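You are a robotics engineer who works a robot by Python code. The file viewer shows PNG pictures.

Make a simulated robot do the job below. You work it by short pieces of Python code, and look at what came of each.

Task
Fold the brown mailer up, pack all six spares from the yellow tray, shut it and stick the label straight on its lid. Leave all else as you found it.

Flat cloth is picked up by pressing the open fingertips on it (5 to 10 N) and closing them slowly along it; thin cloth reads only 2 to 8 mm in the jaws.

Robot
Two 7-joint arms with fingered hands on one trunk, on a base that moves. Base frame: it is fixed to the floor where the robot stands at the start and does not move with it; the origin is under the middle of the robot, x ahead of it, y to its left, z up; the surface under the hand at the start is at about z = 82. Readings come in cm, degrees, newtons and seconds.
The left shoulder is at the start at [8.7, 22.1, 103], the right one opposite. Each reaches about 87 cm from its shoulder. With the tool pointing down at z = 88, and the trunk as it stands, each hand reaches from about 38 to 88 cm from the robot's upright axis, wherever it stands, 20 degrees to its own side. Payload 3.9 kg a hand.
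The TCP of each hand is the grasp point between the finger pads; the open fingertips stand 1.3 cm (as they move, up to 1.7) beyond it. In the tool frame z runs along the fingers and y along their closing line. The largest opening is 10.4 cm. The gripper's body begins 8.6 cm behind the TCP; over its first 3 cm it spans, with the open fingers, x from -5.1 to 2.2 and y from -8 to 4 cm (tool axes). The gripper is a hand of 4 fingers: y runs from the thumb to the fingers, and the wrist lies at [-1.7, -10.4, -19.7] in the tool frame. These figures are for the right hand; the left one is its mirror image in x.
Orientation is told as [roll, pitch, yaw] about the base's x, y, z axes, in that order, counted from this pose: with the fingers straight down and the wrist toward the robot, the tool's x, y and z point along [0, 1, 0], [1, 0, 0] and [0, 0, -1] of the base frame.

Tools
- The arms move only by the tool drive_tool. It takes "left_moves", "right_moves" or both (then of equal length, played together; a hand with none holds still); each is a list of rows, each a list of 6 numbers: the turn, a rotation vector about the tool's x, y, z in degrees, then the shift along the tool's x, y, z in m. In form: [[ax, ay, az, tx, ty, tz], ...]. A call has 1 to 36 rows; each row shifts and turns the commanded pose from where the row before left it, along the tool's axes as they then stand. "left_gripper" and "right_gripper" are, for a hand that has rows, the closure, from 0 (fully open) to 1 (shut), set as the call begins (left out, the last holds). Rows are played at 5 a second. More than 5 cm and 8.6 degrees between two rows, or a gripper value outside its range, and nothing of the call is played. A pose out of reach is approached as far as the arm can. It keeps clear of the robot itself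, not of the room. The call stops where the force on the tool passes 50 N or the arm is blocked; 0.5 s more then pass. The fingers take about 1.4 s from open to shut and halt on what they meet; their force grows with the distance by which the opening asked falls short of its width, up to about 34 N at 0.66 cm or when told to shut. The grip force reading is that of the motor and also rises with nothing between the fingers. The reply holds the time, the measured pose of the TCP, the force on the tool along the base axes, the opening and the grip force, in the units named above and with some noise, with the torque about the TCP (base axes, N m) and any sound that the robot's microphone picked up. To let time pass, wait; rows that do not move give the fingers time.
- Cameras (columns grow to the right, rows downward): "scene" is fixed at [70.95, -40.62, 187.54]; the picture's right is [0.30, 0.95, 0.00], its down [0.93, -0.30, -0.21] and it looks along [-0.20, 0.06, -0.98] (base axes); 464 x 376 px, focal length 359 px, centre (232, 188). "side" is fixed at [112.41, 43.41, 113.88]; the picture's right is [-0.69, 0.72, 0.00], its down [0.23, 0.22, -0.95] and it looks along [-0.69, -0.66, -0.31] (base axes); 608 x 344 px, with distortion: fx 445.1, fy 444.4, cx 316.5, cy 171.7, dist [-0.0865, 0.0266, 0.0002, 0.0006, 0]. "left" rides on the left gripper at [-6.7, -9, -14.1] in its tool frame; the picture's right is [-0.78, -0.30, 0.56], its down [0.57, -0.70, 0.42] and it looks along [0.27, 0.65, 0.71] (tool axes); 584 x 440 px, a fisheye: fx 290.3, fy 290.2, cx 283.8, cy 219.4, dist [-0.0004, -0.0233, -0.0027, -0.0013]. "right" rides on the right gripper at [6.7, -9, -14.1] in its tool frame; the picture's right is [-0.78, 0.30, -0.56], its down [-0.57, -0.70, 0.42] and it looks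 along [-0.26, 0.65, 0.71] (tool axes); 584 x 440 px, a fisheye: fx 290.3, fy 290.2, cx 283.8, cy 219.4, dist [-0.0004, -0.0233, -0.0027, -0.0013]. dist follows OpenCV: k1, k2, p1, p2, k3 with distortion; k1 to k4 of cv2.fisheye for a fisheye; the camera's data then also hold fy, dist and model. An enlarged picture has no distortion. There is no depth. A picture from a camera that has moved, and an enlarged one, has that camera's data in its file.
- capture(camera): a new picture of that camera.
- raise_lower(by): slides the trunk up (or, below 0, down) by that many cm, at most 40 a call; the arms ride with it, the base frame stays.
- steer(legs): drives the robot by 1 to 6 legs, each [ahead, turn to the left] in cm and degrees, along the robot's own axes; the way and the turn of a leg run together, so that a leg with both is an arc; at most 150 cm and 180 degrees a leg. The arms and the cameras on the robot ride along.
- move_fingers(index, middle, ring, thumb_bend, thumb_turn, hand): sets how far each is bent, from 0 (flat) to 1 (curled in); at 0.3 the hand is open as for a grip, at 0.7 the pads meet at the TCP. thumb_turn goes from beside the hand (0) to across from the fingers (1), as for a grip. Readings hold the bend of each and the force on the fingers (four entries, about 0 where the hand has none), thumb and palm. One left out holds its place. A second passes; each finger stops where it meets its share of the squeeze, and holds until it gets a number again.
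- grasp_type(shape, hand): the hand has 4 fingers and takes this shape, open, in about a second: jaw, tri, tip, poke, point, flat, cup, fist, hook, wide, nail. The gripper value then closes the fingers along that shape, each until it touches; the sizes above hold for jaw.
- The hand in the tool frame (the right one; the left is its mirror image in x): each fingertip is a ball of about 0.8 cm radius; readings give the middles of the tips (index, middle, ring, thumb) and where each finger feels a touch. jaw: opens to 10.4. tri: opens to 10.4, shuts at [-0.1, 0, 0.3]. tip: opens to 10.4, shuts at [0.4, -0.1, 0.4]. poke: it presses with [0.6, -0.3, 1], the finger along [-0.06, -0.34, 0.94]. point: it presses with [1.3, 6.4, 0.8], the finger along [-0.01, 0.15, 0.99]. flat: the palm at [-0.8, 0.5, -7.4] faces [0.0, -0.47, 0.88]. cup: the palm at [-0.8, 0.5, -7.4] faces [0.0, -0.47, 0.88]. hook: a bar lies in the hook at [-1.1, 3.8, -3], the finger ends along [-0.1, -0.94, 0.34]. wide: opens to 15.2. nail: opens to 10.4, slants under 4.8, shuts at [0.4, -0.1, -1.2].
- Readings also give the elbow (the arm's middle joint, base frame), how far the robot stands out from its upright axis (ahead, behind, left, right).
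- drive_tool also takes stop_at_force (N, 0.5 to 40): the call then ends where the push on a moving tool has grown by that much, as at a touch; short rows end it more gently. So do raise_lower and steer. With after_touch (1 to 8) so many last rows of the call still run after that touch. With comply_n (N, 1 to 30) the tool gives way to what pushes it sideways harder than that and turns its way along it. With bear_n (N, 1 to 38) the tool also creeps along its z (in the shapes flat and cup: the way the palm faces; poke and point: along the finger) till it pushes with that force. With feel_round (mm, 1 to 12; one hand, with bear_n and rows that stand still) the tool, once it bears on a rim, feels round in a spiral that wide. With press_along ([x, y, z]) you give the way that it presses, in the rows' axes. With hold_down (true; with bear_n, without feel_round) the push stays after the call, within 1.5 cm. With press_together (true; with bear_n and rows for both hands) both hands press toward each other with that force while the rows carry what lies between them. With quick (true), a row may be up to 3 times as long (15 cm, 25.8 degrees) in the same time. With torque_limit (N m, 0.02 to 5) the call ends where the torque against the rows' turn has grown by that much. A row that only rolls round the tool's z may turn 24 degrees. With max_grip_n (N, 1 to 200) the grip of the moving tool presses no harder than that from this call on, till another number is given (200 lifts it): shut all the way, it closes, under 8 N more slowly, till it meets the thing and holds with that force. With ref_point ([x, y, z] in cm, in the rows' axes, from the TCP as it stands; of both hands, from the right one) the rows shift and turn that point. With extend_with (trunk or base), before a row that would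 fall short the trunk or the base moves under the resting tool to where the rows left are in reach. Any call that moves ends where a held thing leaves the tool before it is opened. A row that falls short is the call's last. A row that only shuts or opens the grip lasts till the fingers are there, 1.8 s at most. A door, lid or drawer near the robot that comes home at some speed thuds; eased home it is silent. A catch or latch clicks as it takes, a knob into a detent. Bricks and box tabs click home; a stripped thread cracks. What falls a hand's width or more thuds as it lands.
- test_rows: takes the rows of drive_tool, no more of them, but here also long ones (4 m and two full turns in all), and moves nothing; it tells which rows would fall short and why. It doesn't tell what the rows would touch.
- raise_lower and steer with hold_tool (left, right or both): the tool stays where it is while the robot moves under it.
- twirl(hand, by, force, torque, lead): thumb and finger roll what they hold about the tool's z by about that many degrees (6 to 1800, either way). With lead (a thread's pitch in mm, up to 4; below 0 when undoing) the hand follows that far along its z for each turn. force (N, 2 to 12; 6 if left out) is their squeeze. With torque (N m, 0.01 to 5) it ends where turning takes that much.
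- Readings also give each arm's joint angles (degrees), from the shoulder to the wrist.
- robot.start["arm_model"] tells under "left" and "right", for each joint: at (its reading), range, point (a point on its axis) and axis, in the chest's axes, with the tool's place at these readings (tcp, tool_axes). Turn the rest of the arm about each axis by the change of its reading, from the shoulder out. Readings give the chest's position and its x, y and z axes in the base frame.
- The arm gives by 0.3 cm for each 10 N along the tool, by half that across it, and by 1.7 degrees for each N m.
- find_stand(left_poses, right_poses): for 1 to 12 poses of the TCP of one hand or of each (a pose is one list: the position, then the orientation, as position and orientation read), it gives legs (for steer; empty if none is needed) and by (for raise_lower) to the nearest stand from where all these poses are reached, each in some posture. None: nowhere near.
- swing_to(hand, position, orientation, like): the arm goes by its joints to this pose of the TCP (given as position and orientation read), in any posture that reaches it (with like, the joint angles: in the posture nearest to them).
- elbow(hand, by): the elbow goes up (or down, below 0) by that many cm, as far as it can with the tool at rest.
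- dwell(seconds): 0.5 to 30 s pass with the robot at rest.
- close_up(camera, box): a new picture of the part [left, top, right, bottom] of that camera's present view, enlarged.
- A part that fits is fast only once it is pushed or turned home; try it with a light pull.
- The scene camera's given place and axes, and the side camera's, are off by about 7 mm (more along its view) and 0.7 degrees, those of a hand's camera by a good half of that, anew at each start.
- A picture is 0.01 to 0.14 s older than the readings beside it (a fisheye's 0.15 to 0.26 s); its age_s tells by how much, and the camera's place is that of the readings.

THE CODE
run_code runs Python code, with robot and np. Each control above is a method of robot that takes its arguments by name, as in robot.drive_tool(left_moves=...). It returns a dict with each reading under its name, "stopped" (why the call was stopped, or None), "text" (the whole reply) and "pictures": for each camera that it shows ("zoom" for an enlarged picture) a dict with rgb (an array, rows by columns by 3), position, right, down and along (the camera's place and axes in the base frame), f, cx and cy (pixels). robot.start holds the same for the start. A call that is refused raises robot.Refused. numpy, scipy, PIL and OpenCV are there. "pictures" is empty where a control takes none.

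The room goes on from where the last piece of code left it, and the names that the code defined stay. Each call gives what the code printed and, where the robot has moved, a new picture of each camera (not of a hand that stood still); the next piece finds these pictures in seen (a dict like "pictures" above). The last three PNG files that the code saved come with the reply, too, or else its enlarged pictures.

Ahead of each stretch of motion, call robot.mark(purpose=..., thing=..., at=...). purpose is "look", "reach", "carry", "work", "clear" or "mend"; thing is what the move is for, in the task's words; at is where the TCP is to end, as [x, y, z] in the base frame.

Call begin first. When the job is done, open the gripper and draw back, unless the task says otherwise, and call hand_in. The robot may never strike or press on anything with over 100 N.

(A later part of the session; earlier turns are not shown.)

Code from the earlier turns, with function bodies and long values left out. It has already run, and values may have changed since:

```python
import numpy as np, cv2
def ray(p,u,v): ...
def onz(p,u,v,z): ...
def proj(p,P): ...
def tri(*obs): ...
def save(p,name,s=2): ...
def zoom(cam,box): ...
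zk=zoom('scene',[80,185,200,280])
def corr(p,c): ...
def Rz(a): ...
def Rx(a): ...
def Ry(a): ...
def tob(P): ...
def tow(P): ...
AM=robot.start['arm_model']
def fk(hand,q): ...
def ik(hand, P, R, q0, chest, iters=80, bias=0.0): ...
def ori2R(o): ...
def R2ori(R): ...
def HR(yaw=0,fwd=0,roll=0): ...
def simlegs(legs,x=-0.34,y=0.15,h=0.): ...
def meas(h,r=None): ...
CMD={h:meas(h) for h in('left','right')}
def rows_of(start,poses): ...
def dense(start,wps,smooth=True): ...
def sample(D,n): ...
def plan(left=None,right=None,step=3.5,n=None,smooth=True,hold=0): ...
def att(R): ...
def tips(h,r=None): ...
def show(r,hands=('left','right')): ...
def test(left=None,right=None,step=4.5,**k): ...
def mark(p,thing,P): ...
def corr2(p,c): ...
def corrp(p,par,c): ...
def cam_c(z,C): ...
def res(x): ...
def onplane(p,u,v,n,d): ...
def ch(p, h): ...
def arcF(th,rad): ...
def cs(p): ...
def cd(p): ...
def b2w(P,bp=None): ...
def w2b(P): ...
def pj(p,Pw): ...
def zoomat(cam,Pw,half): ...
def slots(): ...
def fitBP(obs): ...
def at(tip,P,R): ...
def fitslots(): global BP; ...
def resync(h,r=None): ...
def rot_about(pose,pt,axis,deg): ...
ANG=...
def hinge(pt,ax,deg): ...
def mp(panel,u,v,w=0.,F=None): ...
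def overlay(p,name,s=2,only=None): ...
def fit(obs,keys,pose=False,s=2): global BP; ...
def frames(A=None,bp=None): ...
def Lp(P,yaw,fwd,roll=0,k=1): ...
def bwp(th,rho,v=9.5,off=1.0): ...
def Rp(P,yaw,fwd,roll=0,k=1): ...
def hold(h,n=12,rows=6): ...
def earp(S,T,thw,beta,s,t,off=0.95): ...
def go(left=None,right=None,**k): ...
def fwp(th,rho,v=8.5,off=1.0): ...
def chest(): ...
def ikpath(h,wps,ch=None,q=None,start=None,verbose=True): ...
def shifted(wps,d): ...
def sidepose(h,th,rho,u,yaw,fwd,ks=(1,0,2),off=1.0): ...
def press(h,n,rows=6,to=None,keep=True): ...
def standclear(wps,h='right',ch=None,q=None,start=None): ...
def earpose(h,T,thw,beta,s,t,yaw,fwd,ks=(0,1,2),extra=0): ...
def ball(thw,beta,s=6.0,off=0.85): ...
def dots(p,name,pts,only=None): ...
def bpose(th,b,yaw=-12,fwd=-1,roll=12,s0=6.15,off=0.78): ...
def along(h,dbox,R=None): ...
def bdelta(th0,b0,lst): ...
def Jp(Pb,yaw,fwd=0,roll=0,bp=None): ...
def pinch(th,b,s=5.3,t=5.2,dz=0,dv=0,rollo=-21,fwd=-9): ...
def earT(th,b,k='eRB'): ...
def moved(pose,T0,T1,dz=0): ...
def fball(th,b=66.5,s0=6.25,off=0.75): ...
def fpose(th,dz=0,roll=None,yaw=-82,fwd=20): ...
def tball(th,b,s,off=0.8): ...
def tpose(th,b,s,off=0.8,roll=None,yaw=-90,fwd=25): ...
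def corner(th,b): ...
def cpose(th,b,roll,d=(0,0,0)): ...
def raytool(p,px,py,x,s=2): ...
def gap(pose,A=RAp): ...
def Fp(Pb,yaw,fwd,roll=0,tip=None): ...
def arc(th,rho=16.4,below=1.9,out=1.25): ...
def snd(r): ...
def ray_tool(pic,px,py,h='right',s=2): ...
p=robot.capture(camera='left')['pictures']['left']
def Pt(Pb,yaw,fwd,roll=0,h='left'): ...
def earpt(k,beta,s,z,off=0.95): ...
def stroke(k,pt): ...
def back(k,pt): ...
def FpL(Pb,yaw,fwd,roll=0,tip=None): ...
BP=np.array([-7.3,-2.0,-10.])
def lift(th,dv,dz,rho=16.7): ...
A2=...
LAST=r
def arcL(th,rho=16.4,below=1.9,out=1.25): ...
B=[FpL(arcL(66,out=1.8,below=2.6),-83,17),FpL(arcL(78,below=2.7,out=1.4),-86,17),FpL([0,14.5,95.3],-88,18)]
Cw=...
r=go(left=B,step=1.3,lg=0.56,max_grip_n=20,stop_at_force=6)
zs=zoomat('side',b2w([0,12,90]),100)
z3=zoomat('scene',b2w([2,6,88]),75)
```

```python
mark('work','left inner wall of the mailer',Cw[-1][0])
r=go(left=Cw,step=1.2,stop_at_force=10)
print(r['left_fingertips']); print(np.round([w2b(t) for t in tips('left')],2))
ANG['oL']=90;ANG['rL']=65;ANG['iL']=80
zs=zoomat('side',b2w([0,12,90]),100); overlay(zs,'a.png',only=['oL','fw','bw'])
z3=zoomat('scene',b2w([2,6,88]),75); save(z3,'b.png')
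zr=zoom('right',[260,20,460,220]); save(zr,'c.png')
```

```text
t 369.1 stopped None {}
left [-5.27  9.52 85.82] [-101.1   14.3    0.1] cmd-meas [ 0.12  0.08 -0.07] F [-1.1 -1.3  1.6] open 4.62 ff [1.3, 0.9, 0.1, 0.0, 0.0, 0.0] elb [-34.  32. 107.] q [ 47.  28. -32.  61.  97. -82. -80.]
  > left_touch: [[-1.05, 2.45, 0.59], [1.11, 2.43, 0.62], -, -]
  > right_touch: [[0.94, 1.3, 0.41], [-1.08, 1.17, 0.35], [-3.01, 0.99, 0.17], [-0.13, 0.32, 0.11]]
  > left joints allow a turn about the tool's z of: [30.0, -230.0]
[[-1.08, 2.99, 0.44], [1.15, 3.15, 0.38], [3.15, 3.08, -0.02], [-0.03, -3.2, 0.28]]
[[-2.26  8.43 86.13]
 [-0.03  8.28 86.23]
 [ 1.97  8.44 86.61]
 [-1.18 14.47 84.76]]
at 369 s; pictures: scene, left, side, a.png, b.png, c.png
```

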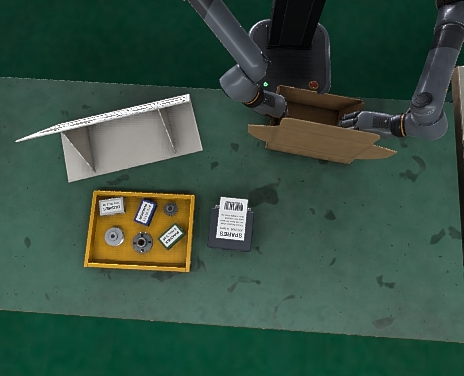

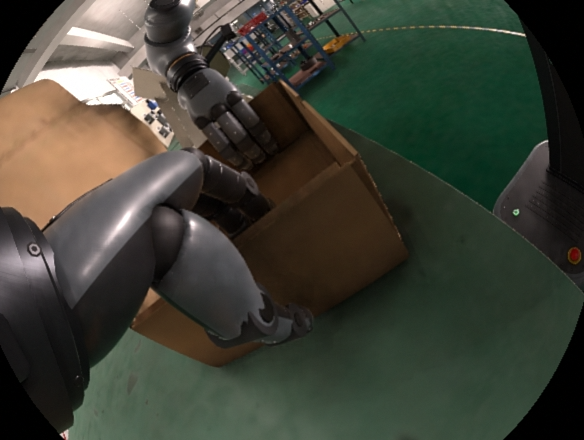

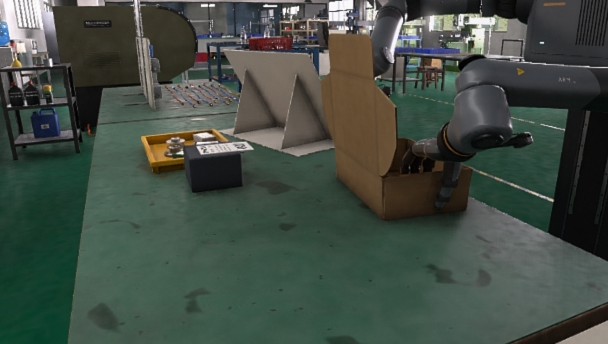

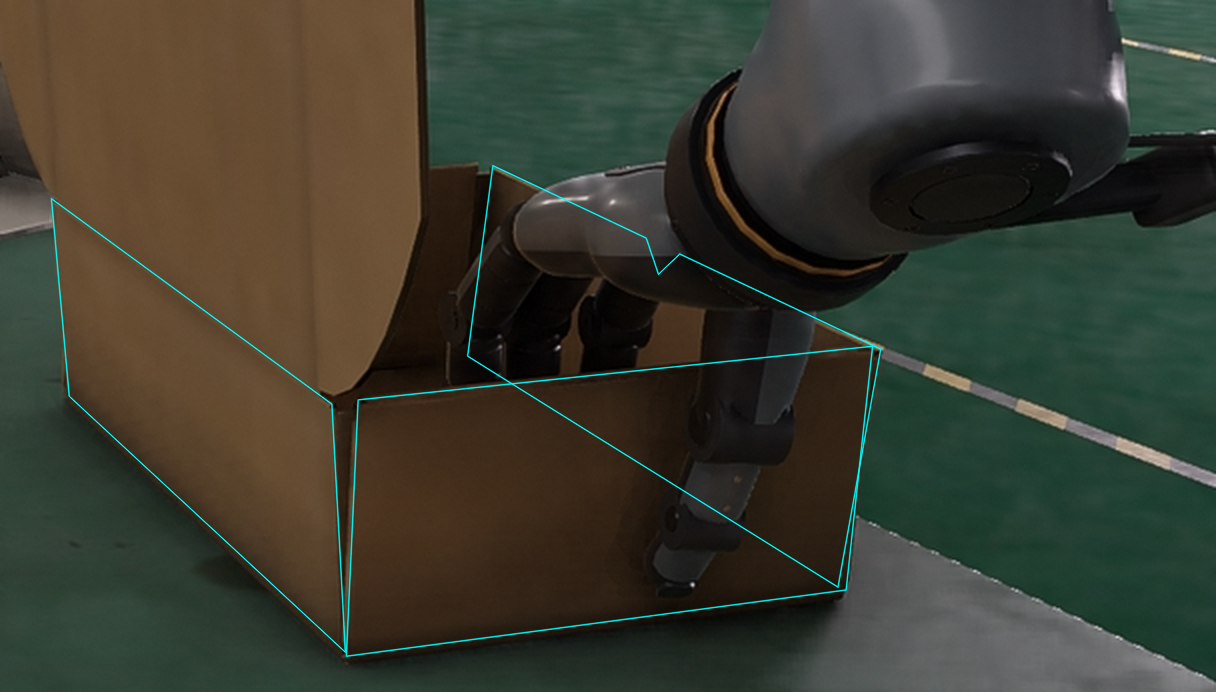

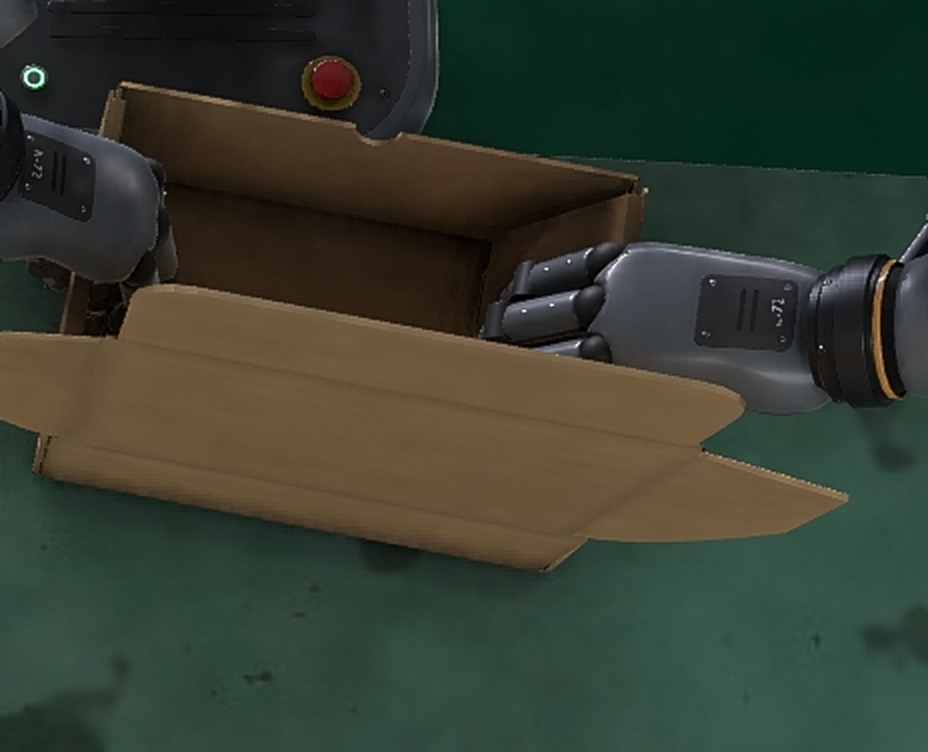

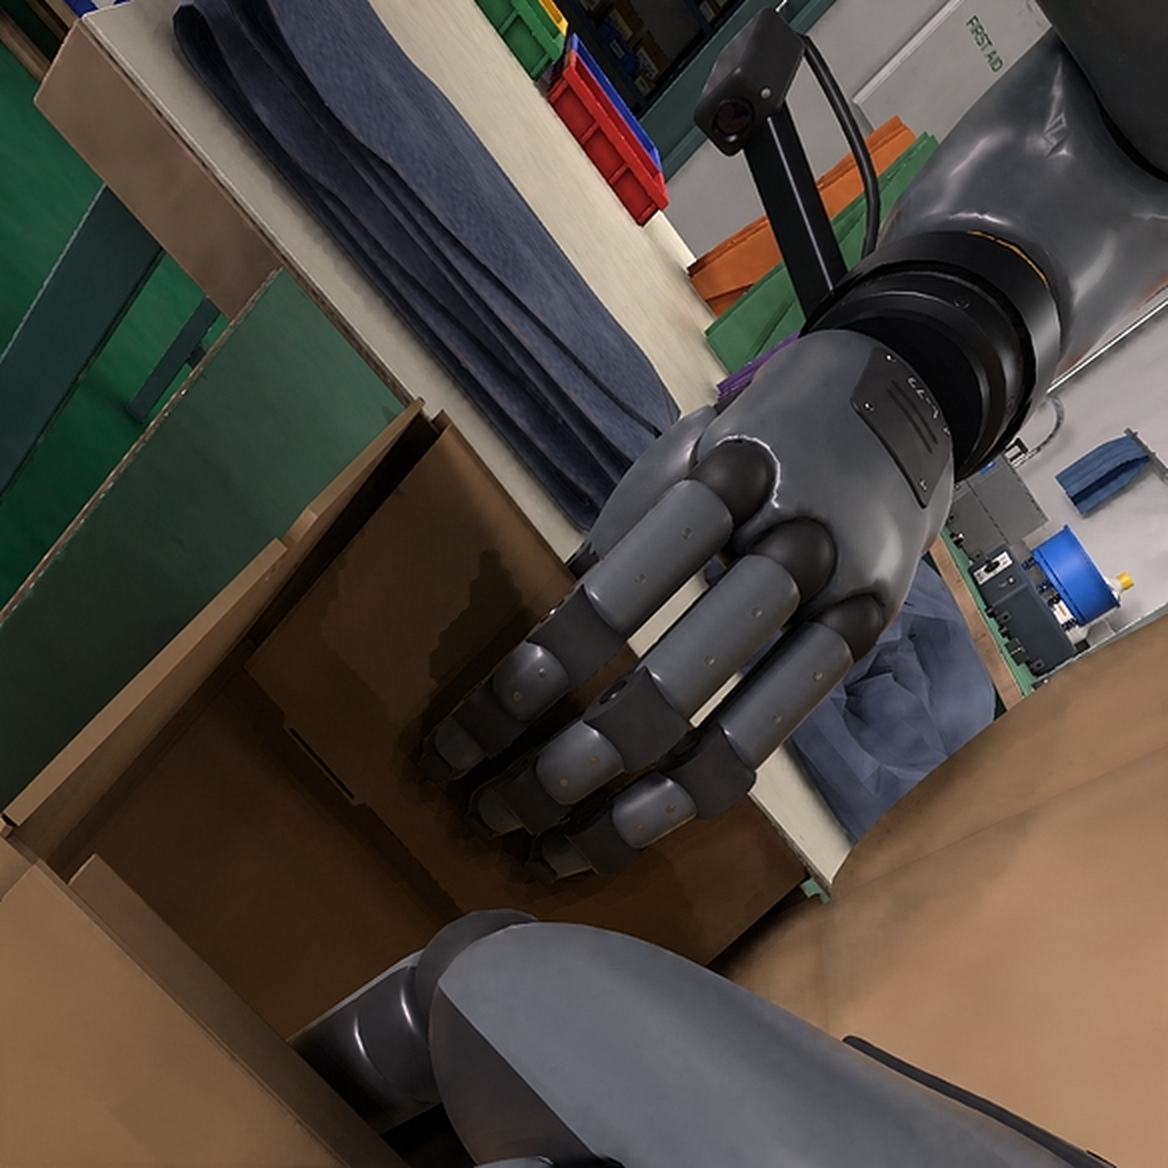

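```python
G=Jp([-1.0,13.1,84.7],-90,0)
mark('work','left inner wall of the mailer',G[0])
r=go(left=[G],n=8,hold=10,lg=1.0,max_grip_n=18,comply_n=4,check=False)
print(r['left_fingertips'],r['left_gripper_force']); print(np.round([w2b(t) for t in tips('left')],2)); snd(r)
zr=zoom('right',[260,20,460,220]); save(zr,'c.png')
```

```text
t 372.8 stopped None {}
left [-4.81 11.29 84.83] [-101.     0.2   -0.1] cmd-meas [0. 0. 0.] F [0.1 0.3 0.7] open 2.28 ff [7.5, 3.3, 1.6, 0.1, 12.8, 0.0] elb [-34.  32. 108.] q [ 49.  30. -38.  66.  87. -81. -72.]
  > left_mean force: [0.0, -0.7, 1.63]
  > left_touch: [[-0.91, 2.26, 0.53], [1.06, 2.32, 0.52], [3.2, 2.39, 0.12], [-0.04, 0.02, 0.2]]
  > right_mean force: [0.52, 0.75, 13.42]
  > right_touch: [[0.88, 1.32, 0.42], [-1.19, 1.03, 0.37], [-3.01, 1.02, 0.05], [-0.16, 0.27, 0.2]]
  > left joints allow a turn about the tool's z of: [30.0, -220.0]
[[-0.91, 2.84, 0.48], [1.07, 2.9, 0.25], [3.23, 2.89, 0.02], [-0.06, -0.39, 0.23]] 18.3
[[-1.97 10.42 84.36]
 [ 0.01 10.36 84.59]
 [ 2.17 10.36 84.81]
 [-1.11 13.65 84.6 ]]
[]
at 373 s; pictures: scene, left, side, c.png
```

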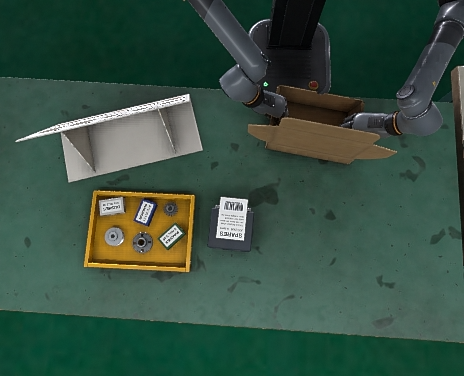

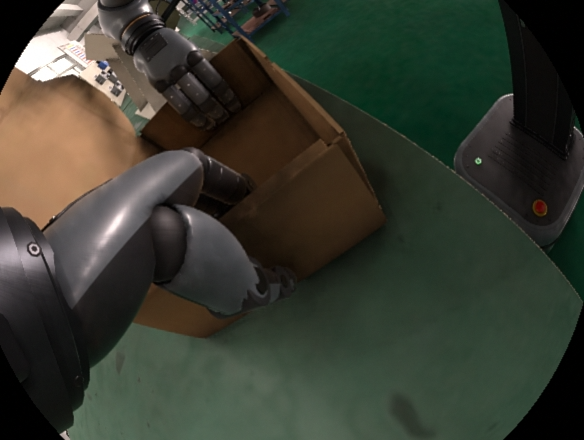

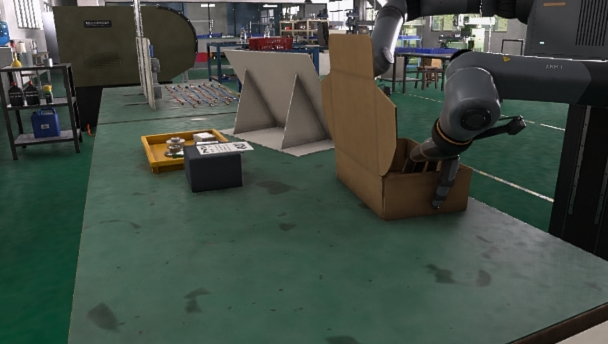

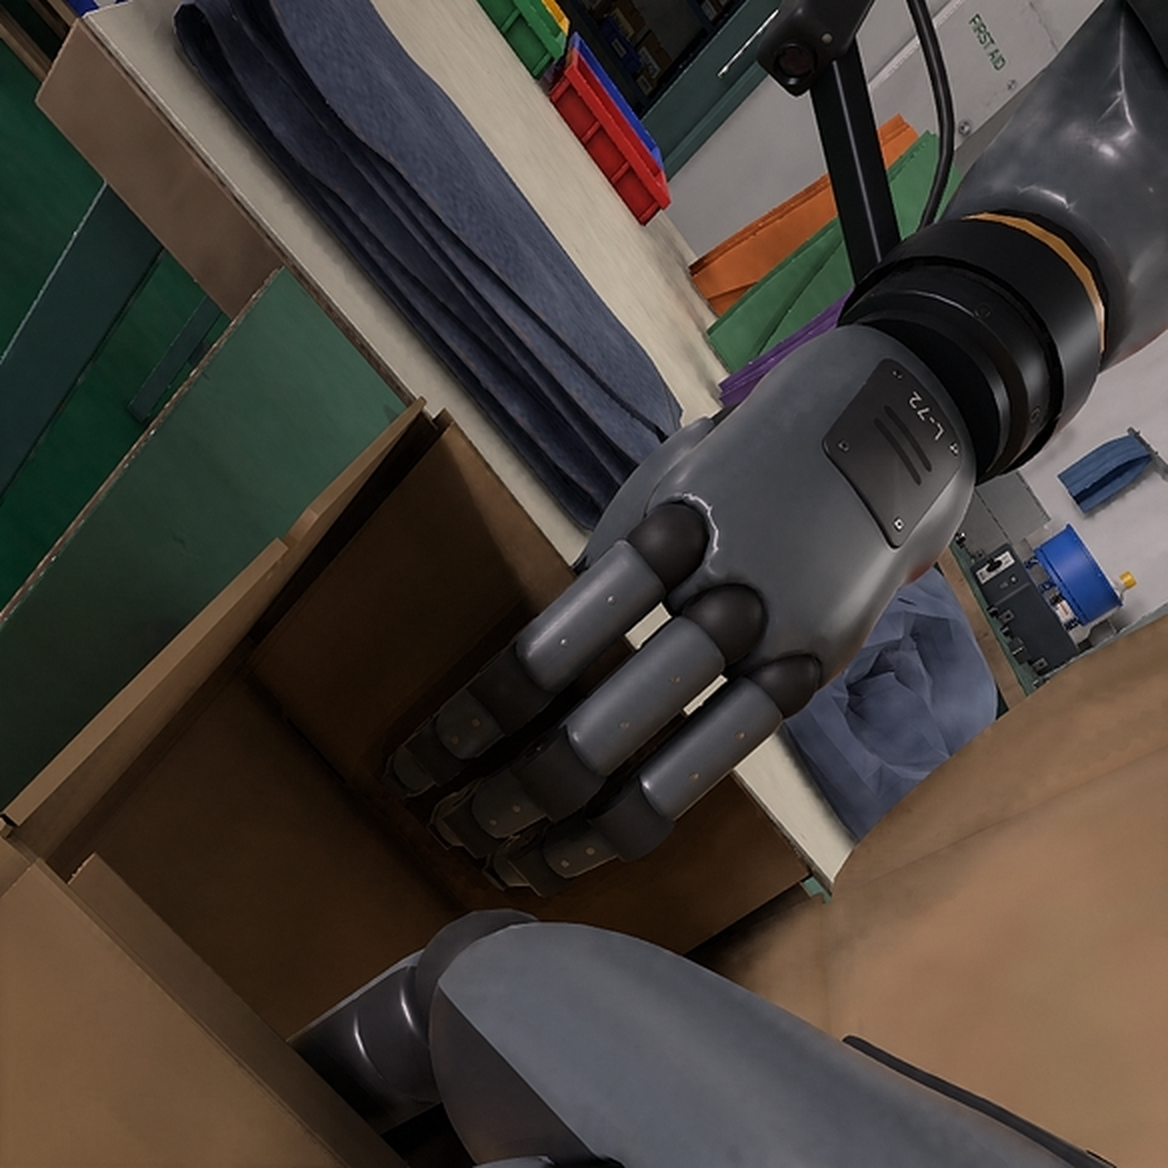

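```python
r=go(left=[CMD['left']],n=8,lg=1.0,max_grip_n=28,comply_n=4,check=False)
print(r['left_fingertips'],r['left_gripper_force']); print(np.round([w2b(t) for t in tips('left')],2)); snd(r)
zr=zoom('right',[290,110,410,230]); 
im=np.clip((zr['rgb']/255.)**0.55*255,0,255).astype(np.uint8); save(im,'c.png')
z3=zoomat('scene',b2w([-5,11,88]),25); save(z3,'b.png')
```

```text
t 374.6 stopped None {}
left [-4.75 11.61 84.61] [-101.    -0.    -0.2] cmd-meas [0. 0. 0.] F [0.8 3.7 0.4] open 1.72 ff [11.2, 3.5, 2.9, 0.0, 21.4, 0.0] elb [-34.  32. 108.] q [ 49.  30. -38.  66.  87. -81. -72.]
  > left_mean force: [2.45, 4.41, 0.21]
  > left_touch: [[-0.89, 1.69, 0.3], [1.11, 1.71, 0.19], [3.21, 1.71, 0.03], [0.01, 0.76, 0.02]]
  > right_mean force: [-1.84, -1.85, 14.08]
  > right_touch: [[0.87, 1.29, 0.44], [-1.11, 1.13, 0.29], [-3.03, 0.88, 0.07], [-0.08, 0.26, 0.23]]
  > left joints allow a turn about the tool's z of: [30.0, -220.0]
[[-0.84, 2.18, 0.3], [1.11, 2.35, 0.19], [3.09, 2.28, -0.05], [0.18, 0.21, 0.01]] 28.0
[[-1.9  11.41 84.31]
 [ 0.05 11.23 84.42]
 [ 2.03 11.3  84.65]
 [-0.87 13.37 84.6 ]]
[]
at 375 s; pictures: scene, left, side, c.png, b.png
```

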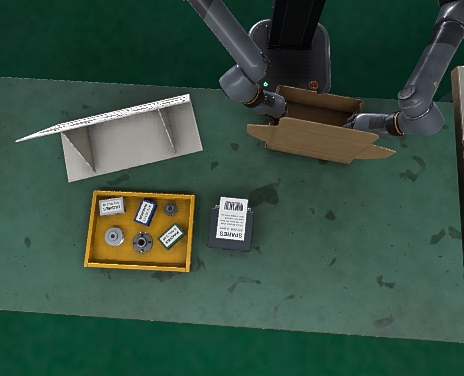

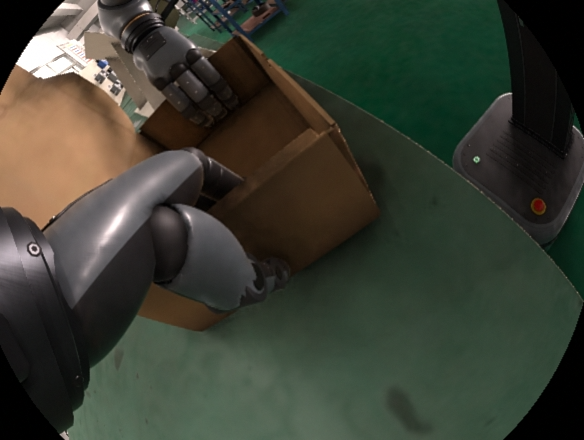

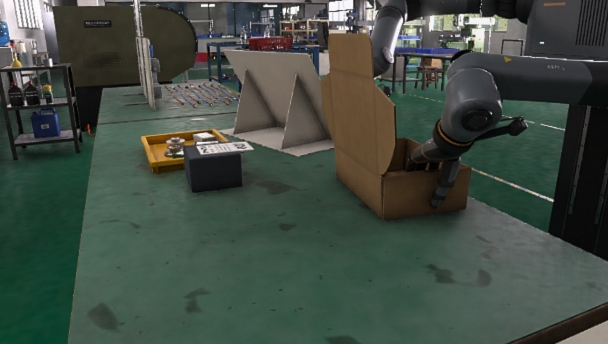

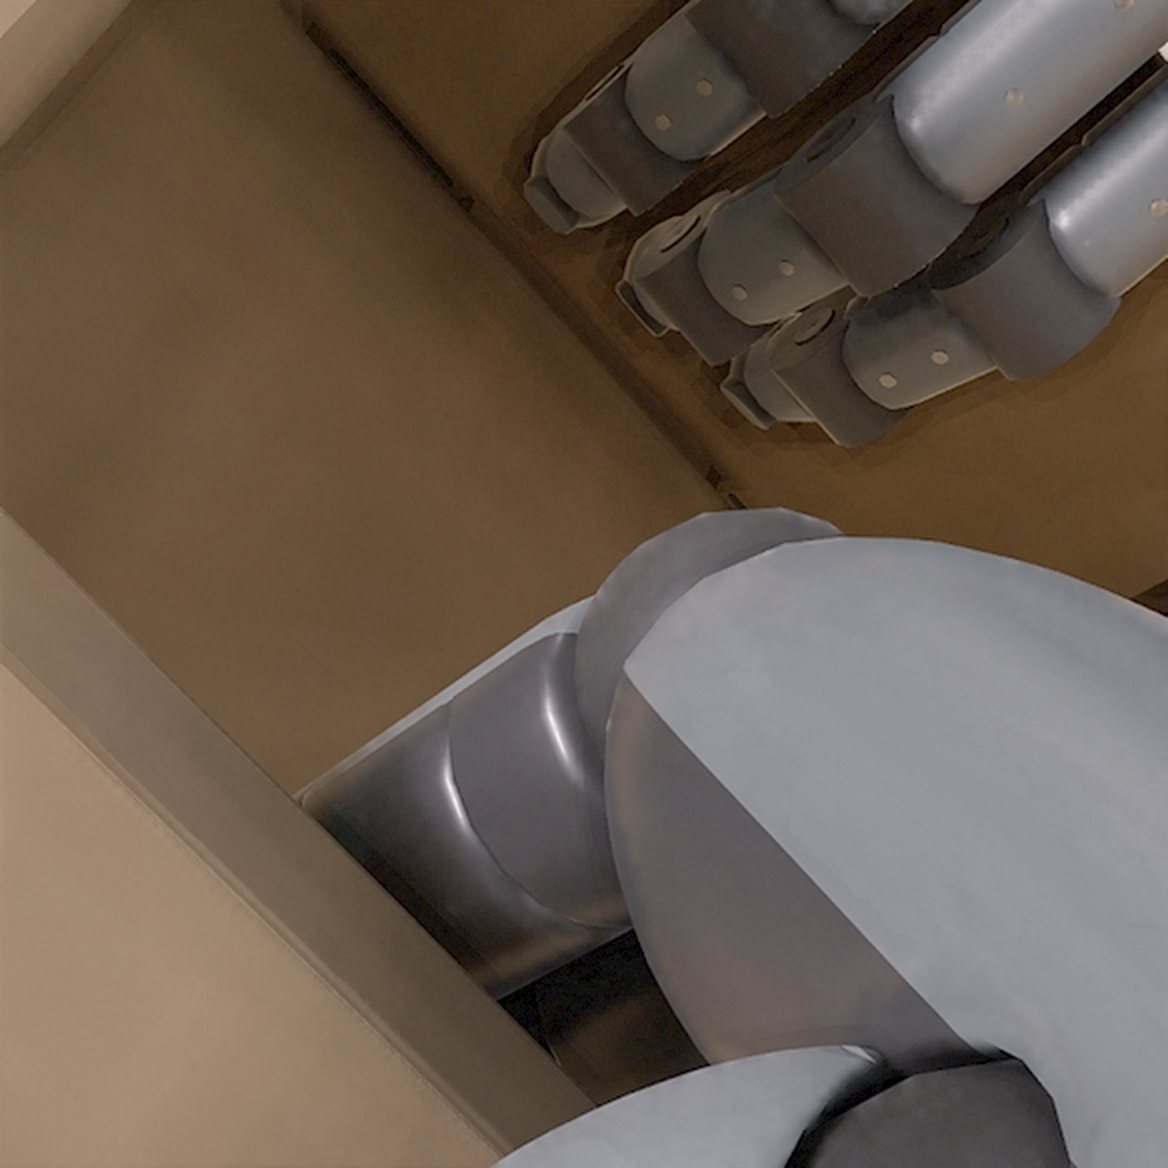

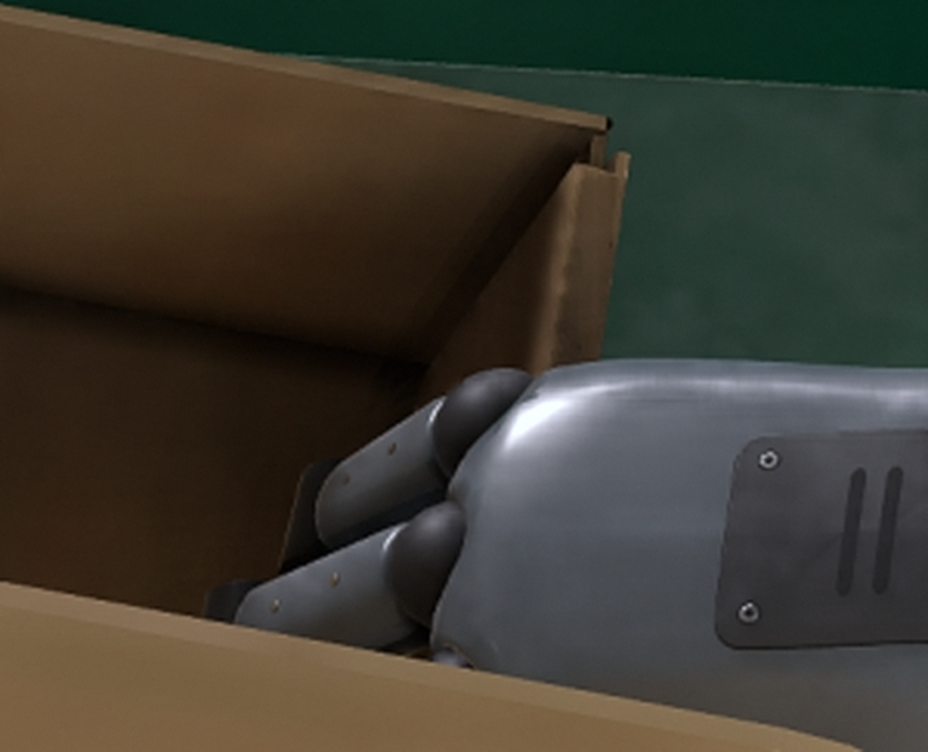

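```python
P,R=meas('right'); CMD['right']=(P+[0,0,-0.4],R)
mark('clear','right side wall of the mailer',P+[0,0,9])
G=(P+Rz(BP[2])@np.array([0,0.5,0.1]),R)
r=go(right=[G],n=3,hold=2,rg=0.5,check=False); print(r['right_fingertips'])
CMD['right']=meas('right')
print(np.round([w2b(t) for t in tips('right')],2))
```

```text
t 376.1 stopped None {}
right [-10.29 -14.2   83.98] [84.2 -0.3 -2.7] cmd-meas [-0.01 -0.06  0.37] F [-0.3  0.2 -0.3] open 5.47 ff [0.1, 0.0, 0.0, 0.0, 0.0, 0.1] elb [-36. -41. 122.] q [ 72.  61. -91.  94. 121. -37. -61.]
  > left_mean force: [0.0, 0.56, 0.0]
  > left_touch: [[-0.94, 1.75, 0.34], [1.12, 1.76, 0.13], [3.2, 1.8, 0.0], [0.06, 0.82, 0.0]]
  > right_mean force: [-0.24, -0.41, -0.17]
  > right joints allow a turn about the tool's z of: [10.0, -140.0]
[[1.01, 3.68, 0.35], [-1.12, 3.47, 0.42], [-3.22, 3.49, 0.02], [0.07, -3.46, 0.34]]
[[ -2.95  -9.23  83.56]
 [ -0.81  -9.25  83.6 ]
 [  1.26  -9.04  84.09]
 [ -1.38 -16.26  83.66]]
at 376 s; pictures: scene, right, side
```

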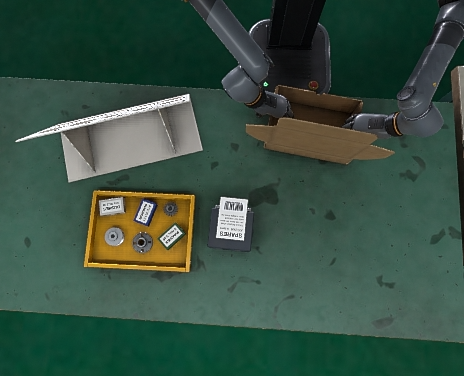

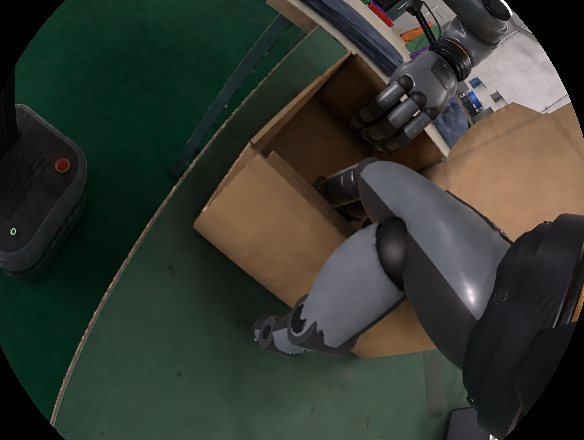

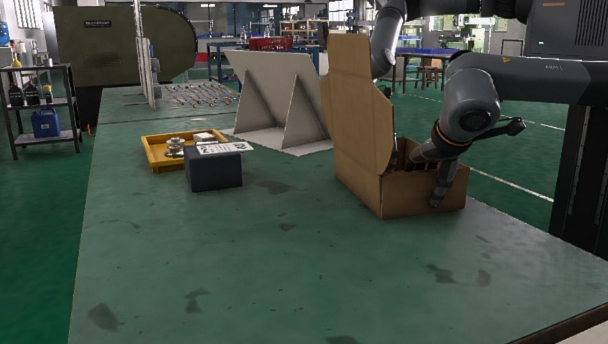

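```python
P,R=meas('left'); tc=[w2b(P+R@np.array(t)) for t in LAST['left_touch']]; print(np.round(tc,2))
dv=(np.mean([t[1] for t in tc[:3]])+tc[3][1])/2-12.55; print(dv)
BP[:2]+=(Rz(BP[2])@np.array([0,dv,0]))[:2]
P,R=CMD['right']
Rw=[(P+[0,0,5],R),(P+Rz(BP[2])@np.array([-0.8,0.8,9.3]),HR(BP[2]+90,0,-2)),Jp([-7,-2,95.2],58,-2),Pt([-6.2,12.05,93.4],24,-4,h='right')]
ikpath('right',Rw); print(standclear(Rw))
mark('reach','left side wall top of the mailer',Rw[-1][0])
r=go(right=Rw,left=[CMD['left']],step=3.2,max_grip_n=8,lg=1.0)
r=robot.grasp_type(shape='point',hand='right'); LAST=r; r=robot.dwell(seconds=0.5); LAST=r; show(r); CMD['right']=meas('right')
print(r['right_fingertips']); print(np.round([w2b(t) for t in tips('right')],2))
P,R=meas('left'); tc=[w2b(P+R@np.array(t)) for t in LAST['left_touch'] if not isinstance(t,str) and t is not None]; print(np.round(tc,2))
z2=zoomat('scene',b2w([-5,11,90]),25); dots(z2,'b.png',[tips('right')[0]],only=['fw','oL'])
```

```text
[[-1.83 11.67 84.28]
 [ 0.23 11.66 84.48]
 [ 2.31 11.62 84.6 ]
 [-0.83 12.6  84.61]]
-0.4241670222288789
   [ 82.  70. -92. 106. 120. -38. -46.] 0.0 [-38. -42. 127.]
   [  94.   69. -108.  118.   93.  -25.   -1.] 0.0 [-38. -41. 131.]
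   [  92.   63. -106.  122.   57.  -32.   50.] 0.0 [-35. -39. 130.]
   [  89.   52. -101.  121.   47.  -49.   77.] 0.0 [-32. -35. 127.]
   [ 89.  38. -98. 116.  47. -65.  97.] 0.0 [-30. -29. 125.]
[ 8.6  9.1 10.9 12.8 15.1 17.7 20.2 22.4 24.  25.3 26.3 26.8 27.1 26.6 26. ]
t 380.3 stopped None {}
left [-4.69 11.29 84.56] [-100.8    0.1   -0.4] cmd-meas [-0.05  0.32  0.05] F [-0.2  1.  -0.2] open 1.51 ff [2.4, 0.7, 0.8, 0.1, 3.8, 0.0] elb [-34.  32. 108.] q [ 49.  31. -38.  67.  87. -81. -72.]
right [-15.98   7.91  93.71] [13.  -4.   0.2] cmd-meas [-0.01  0.03  0.18] F [-0.2  0.8 -0.5] open 5.27 ff [0.1, 0.1, 0.0, 0.0, 0.0, 0.1] elb [-30. -29. 125.] q [ 89.  39. -98. 116.  47. -65.  97.]
  > left_touch: [[-0.88, 1.78, 0.41], [1.06, 1.64, 0.35], [3.12, 1.69, -0.01], [0.06, 0.86, 0.17]]
  > left joints allow a turn about the tool's z of: [30.0, -70.0]
  > right joints allow a turn about the tool's z of: [50.0, -50.0]
t 382.4 stopped None {}
left [-4.73 11.27 84.55] [-100.8    0.1   -0.4] cmd-meas [-0.02  0.34  0.06] F [0.  0.  0.6] open 1.54 ff [2.4, 1.2, 0.7, 0.0, 4.0, 0.0] elb [-34.  33. 108.] q [ 49.  31. -38.  67.  87. -81. -72.]
right [-15.98   7.91  93.71] [13.1 -4.1  0.2] cmd-meas [-0.01  0.03  0.18] F [-0.4 -0.7 -0.2] open 9.61 ff [0.1, 0.0, 0.0, 0.0, 0.0, 0.0] elb [-30. -29. 125.] q [ 89.  39. -98. 116.  47. -65.  97.]
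  > left_mean force: [-0.01, 0.32, -0.17]
  > left_touch: [[-0.87, 1.85, 0.35], [1.1, 1.62, 0.32], [3.08, 1.67, 0.06], [0.06, 0.77, 0.11]]
  > right_mean force: [-0.03, -0.04, 0.08]
[[1.31, 6.32, 0.0], [-1.19, -0.7, -5.62], [-2.96, -1.04, -6.08], [1.85, 3.0, -2.58]]
[[ -6.16  12.01  93.26]
 [-11.17   7.03  99.36]
 [-10.73   5.28  99.84]
 [ -9.23  11.23  96.08]]
[[-1.84 11.83 84.21]
 [ 0.13 12.06 84.23]
 [ 2.11 12.01 84.47]
 [-0.91 12.91 84.44]]
at 382 s; pictures: scene, right, side, b.png
```

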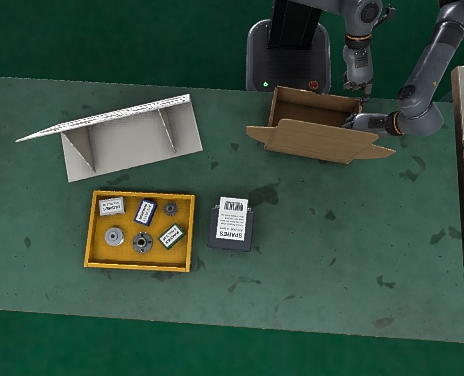

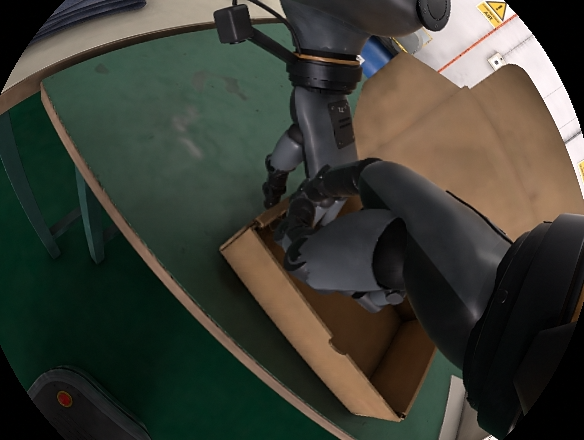

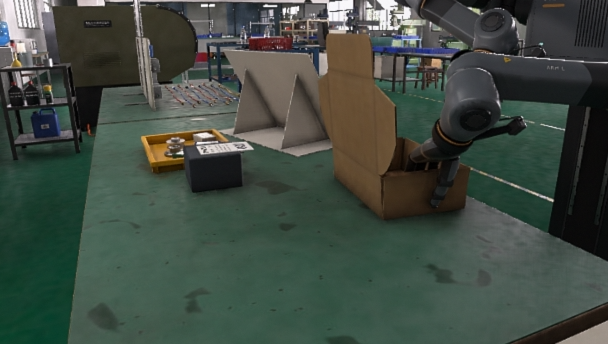

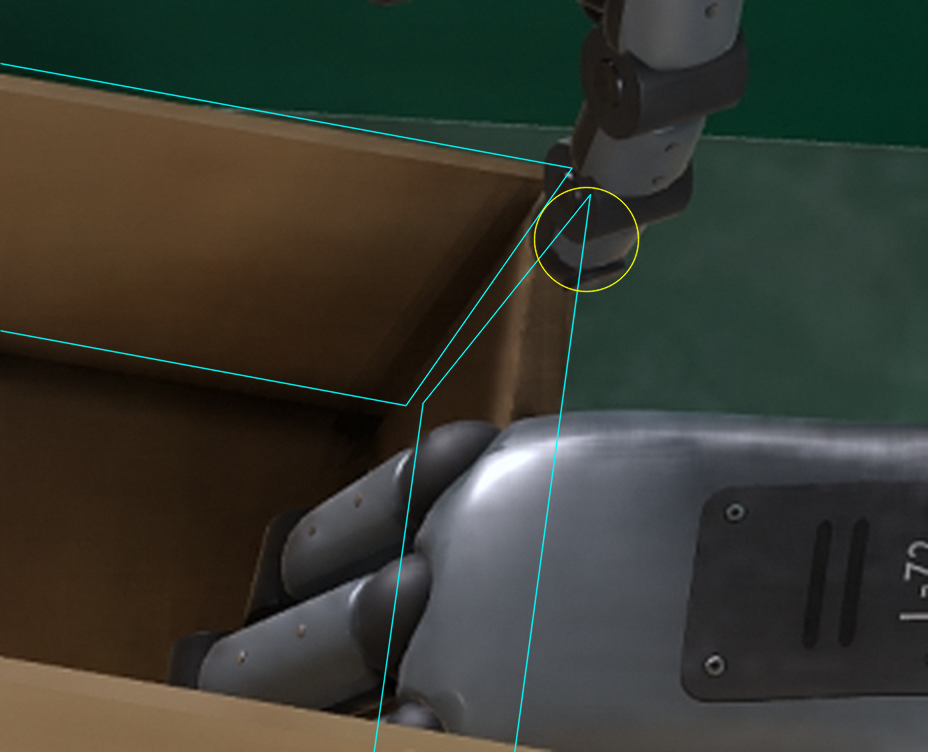

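```python
P,R=CMD['right']; D=Rz(BP[2])
G=(P+D@np.array([0,-0.2,-1.5]),R)
mark('work','left side wall tabs of the mailer',G[0]+[0,0,-0.8])
r=go(right=[G],n=2,check=False,quiet=True)
G=(CMD['right'][0]+D@np.array([-0.3,-0.25,-0.3]),R)
r=go(right=[G],n=4,hold=7,bear_n=33,press_along=along('right',[0,0,-1]),check=False)
print(r['left_finger forces'],r['left_ft_force'],r['right_fingertips'])
print(np.round([w2b(t) for t in tips('right')],2)); snd(r)
zl=zoom('left',[220,90,400,270]); save(zl,'a.png')
```

```text
t 385.9 stopped None {'heard': 'click, click'}
right [-16.19   8.04  90.3 ] [13.8  1.1  1.5] cmd-meas [0. 0. 0.] F [-8.1 -1.1 33.1] open 0.0 ff [31.7, 0.0, 0.1, 0.1, 0.0, 0.1] elb [-30. -29. 122.] q [  83.   38. -101.  115.   33.  -63.  102.]
  > left_mean force: [4.26, 1.07, -0.12]
  > left_touch: [[-0.88, 1.57, 0.37], -, [3.11, 1.51, 0.18], [0.14, 0.56, 0.08]]
  > right_mean force: [-7.92, 1.76, 27.29]
  > right_touch: [[1.59, 7.2, 0.29], -, -, -]
  > right joints allow a turn about the tool's z of: [60.0, -50.0]
  > heard: click, click
[1.7, 0.2, 1.0, 0.0, 6.4, 0.1] [4.5, 2.2, 0.2] [[1.32, 6.71, -0.12], [-1.19, -0.7, -5.62], [-2.96, -1.04, -6.08], [1.85, 3.0, -2.58]]
[[ -6.07  12.34  90.58]
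 [-11.79   6.79  95.87]
 [-11.37   5.03  96.28]
 [ -9.68  11.19  92.98]]
['heard: click, click']
at 386 s; pictures: scene, right, side, a.png
```

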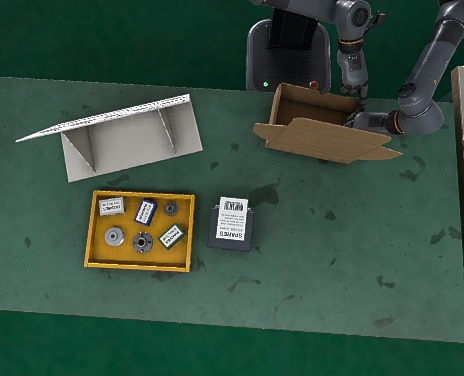

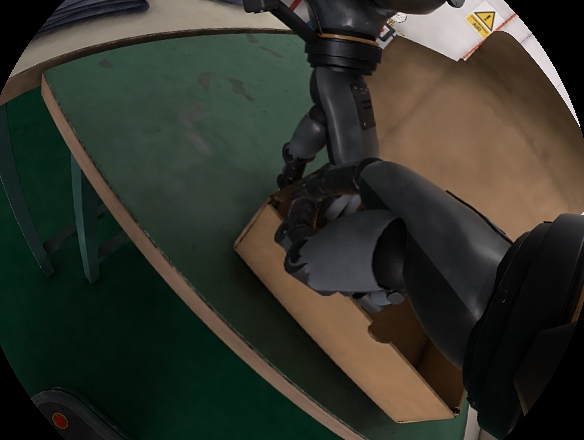

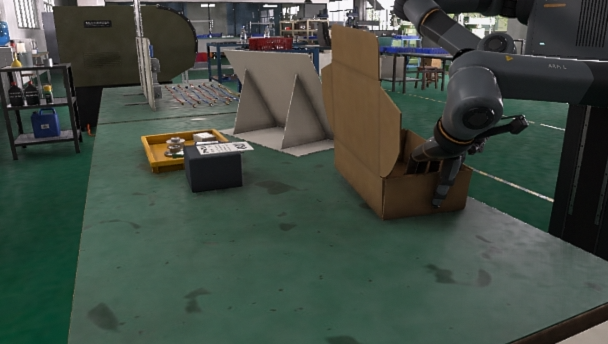

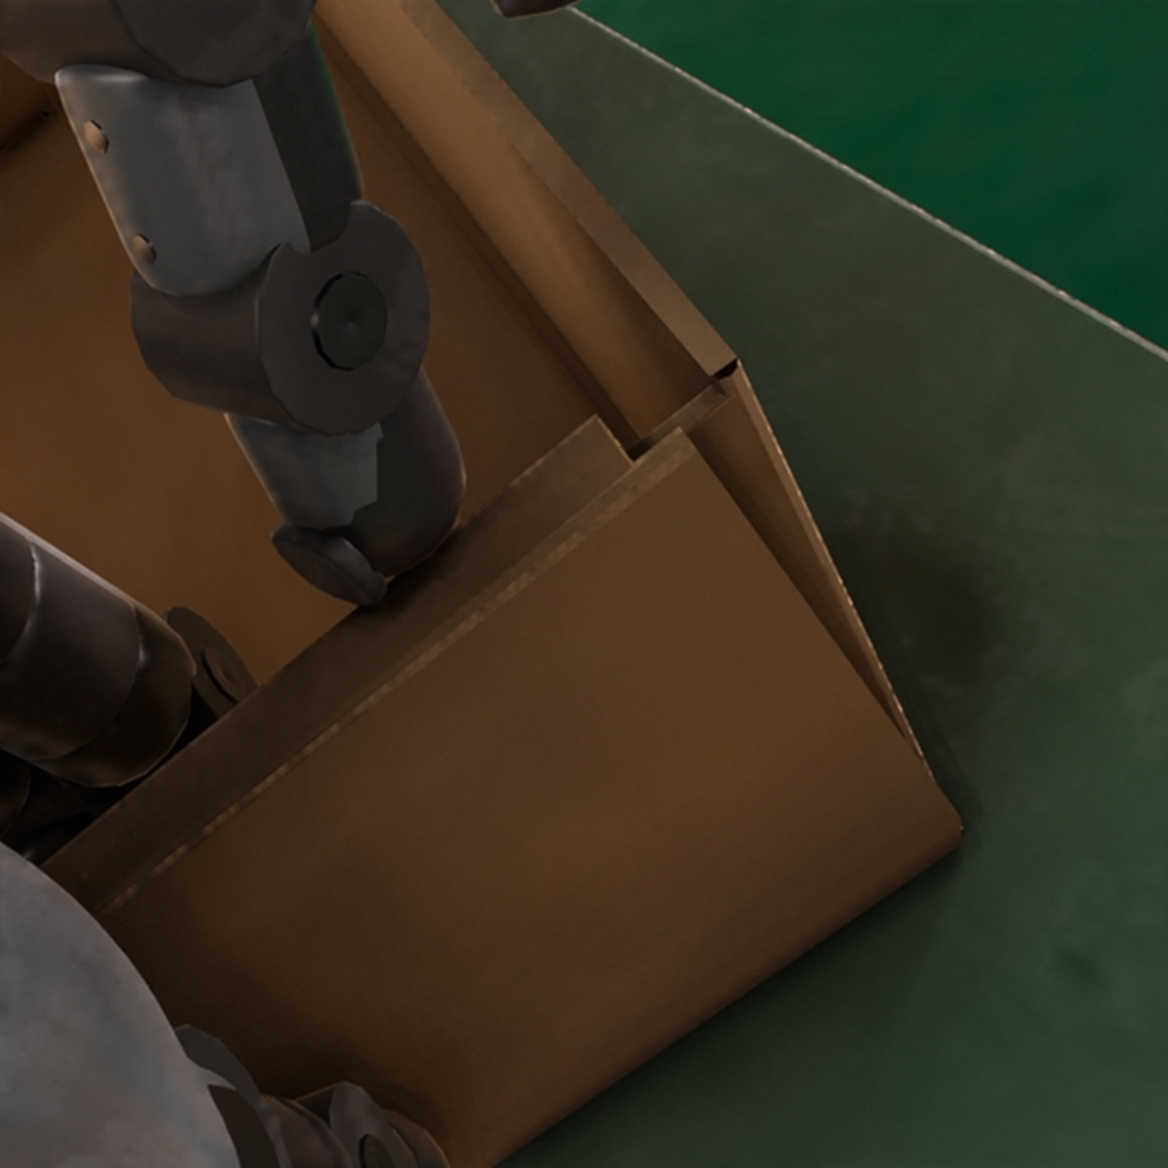

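```python
P,R=meas('right'); CMD['right']=(P,R); D=Rz(BP[2])
mark('clear','left side wall top of the mailer',P+D@np.array([-3,-4,6]))
r=go(right=[(P+D@np.array([0,-0.35,1.6]),R)],n=5,check=False,quiet=True)
r=go(right=[(P+D@np.array([-1,-1.5,4.5]),R),(P+D@np.array([-4,-6,7.5]),R)],step=2.5,check=False)
CMD['right']=meas('right')
zk=zoomat('scene',np.array([27,-53,84.]),62); save(zk,'a.png',2.4)
zk2=zoomat('side',np.array([27,-53,84.]),55); save(zk2,'b.png',2)
p=robot.capture(camera='scene')['pictures']['scene']; save(p,'c.png',2.4)
```

```text
t 388.7 stopped None {}
right [-20.84   2.66  96.32] [13.1 -3.9  0.1] cmd-meas [-0.41  0.23  1.48] F [ 0.2  0.3 -0.9] open 9.59 ff [0.1, 0.0, 0.1, 0.0, 0.0, 0.1] elb [-32. -34. 127.] q [ 87.  51. -97. 132.  44. -69.  99.]
  > left_touch: [[-0.97, 1.83, 0.26], [1.1, 1.67, 0.28], [3.13, 1.6, 0.15], [0.18, 0.84, 0.13]]
  > right joints allow a turn about the tool's z of: [90.0, -60.0]
t: 388.7
left_position: [45.0, 7.69, 84.84]
left_orientation: [-0.2, -0.1, -119.4]
left_ft_force: [-0.8, -0.1, 0.4]
left_torque: [-0.04, -0.02, -0.05]
left_opening: 1.39
left_gripper_force: 7.8
left_shape: jaw
left_bend: [0.59, 0.58, 0.59, 0.72, 1.0]
left_finger forces: [3.1, 1.0, 1.7, 0.0, 5.6, 0.0]
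left_fingertips: [[-0.9, 2.32, 0.29], [1.14, 2.43, 0.21], [3.15, 2.23, 0.08], [0.02, 0.06, 0.07]]
left_touch: [[-0.97, 1.83, 0.26], [1.1, 1.67, 0.28], [3.13, 1.6, 0.15], [0.18, 0.84, 0.13]]
left_joint angles: [48.5, 30.5, -38.2, 66.6, 86.8, -80.8, -72.0]
left_elbow: [23.66, 37.18, 108.0]
right_position: [26.94, 4.46, 96.32]
right_orientation: [0.1, 3.9, -5.2]
right_ft_force: [0.3, 0.2, -0.9]
right_torque: [0.01, -0.02, 0.0]
right_opening: 9.59
right_gripper_force: 0.0
right_shape: point
right_bend: [0.29, 1.0, 1.0, 1.0, 0.88]
right_finger forces: [0.1, 0.0, 0.1, 0.0, 0.0, 0.1]
right_fingertips: [[1.29, 6.28, 0.03], [-1.19, -0.7, -5.62], [-2.96, -1.04, -6.08], [1.85, 3.0, -2.58]]
right_joint angles: [87.2, 51.0, -97.3, 132.2, 44.0, -69.2, 98.8]
right_elbow: [4.36, -26.99, 126.6]
right joints allow a turn about the tool's z of: [90.0, -60.0]
trunk travel left (down, up): [-67.4, 26.6]
robot x, y, heading: [-16.31, 17.19, -19.2]
stands out: [69.8, 23.7, 39.8, 42.6]
chest position: [-16.61, 17.55, 122.18]
chest axes: [[0.944, -0.3301, 0.0001], [0.3301, 0.944, 0.0003], [-0.0002, -0.0002, 1.0]]
Traceback (most recent call last):
  File "code172", line 4, in <module>
    r=go(right=[(P+D@np.array([-1,-1.5,4.5]),R),(P+D@np.array([-4,-6,7.5]),R)],step=2.5,check=False)
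  File "code59", line 4, in go
    r=_go2(left=left,right=right,**k)
  File "code46", line 12, in go
    print(r['text']); CMD[h]=meas(h); raise RuntimeError('did not arrive')
                                      ^^^^^^^^^^^^^^^^^^^^^^^^^^^^^^^^^^^^
RuntimeError: did not arrive
at 389 s; pictures: scene, right, side
```

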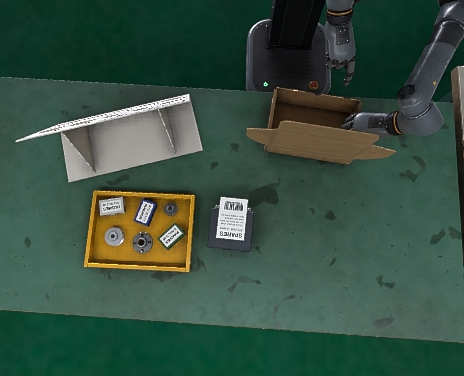

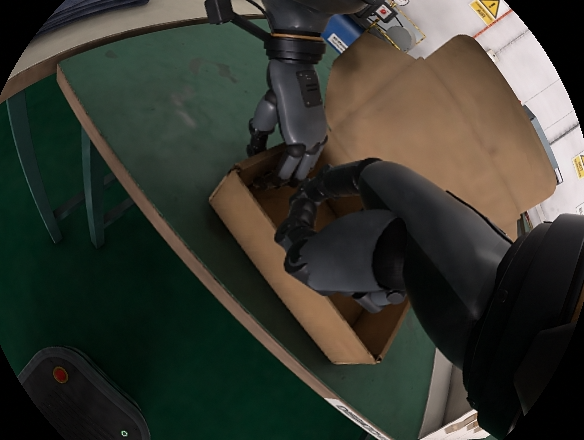

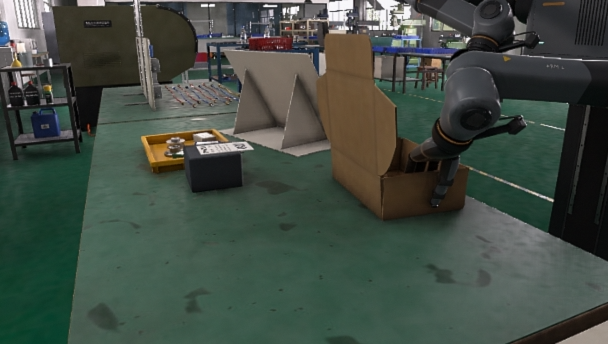

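```python
zk=zoomat('scene',np.array([27,-53,84.]),62); save(zk,'a.png',2.4)
zk2=zoomat('side',np.array([27,-53,84.]),55); save(zk2,'b.png',2)
p=robot.capture(camera='side')['pictures']['side']; save(p,'c.png',2)
print(zk['rgb'].shape,zk2['rgb'].shape)
```

```text
(376, 464, 3) (346, 608, 3)
at 389 s; pictures: a.png, b.png, c.png
```

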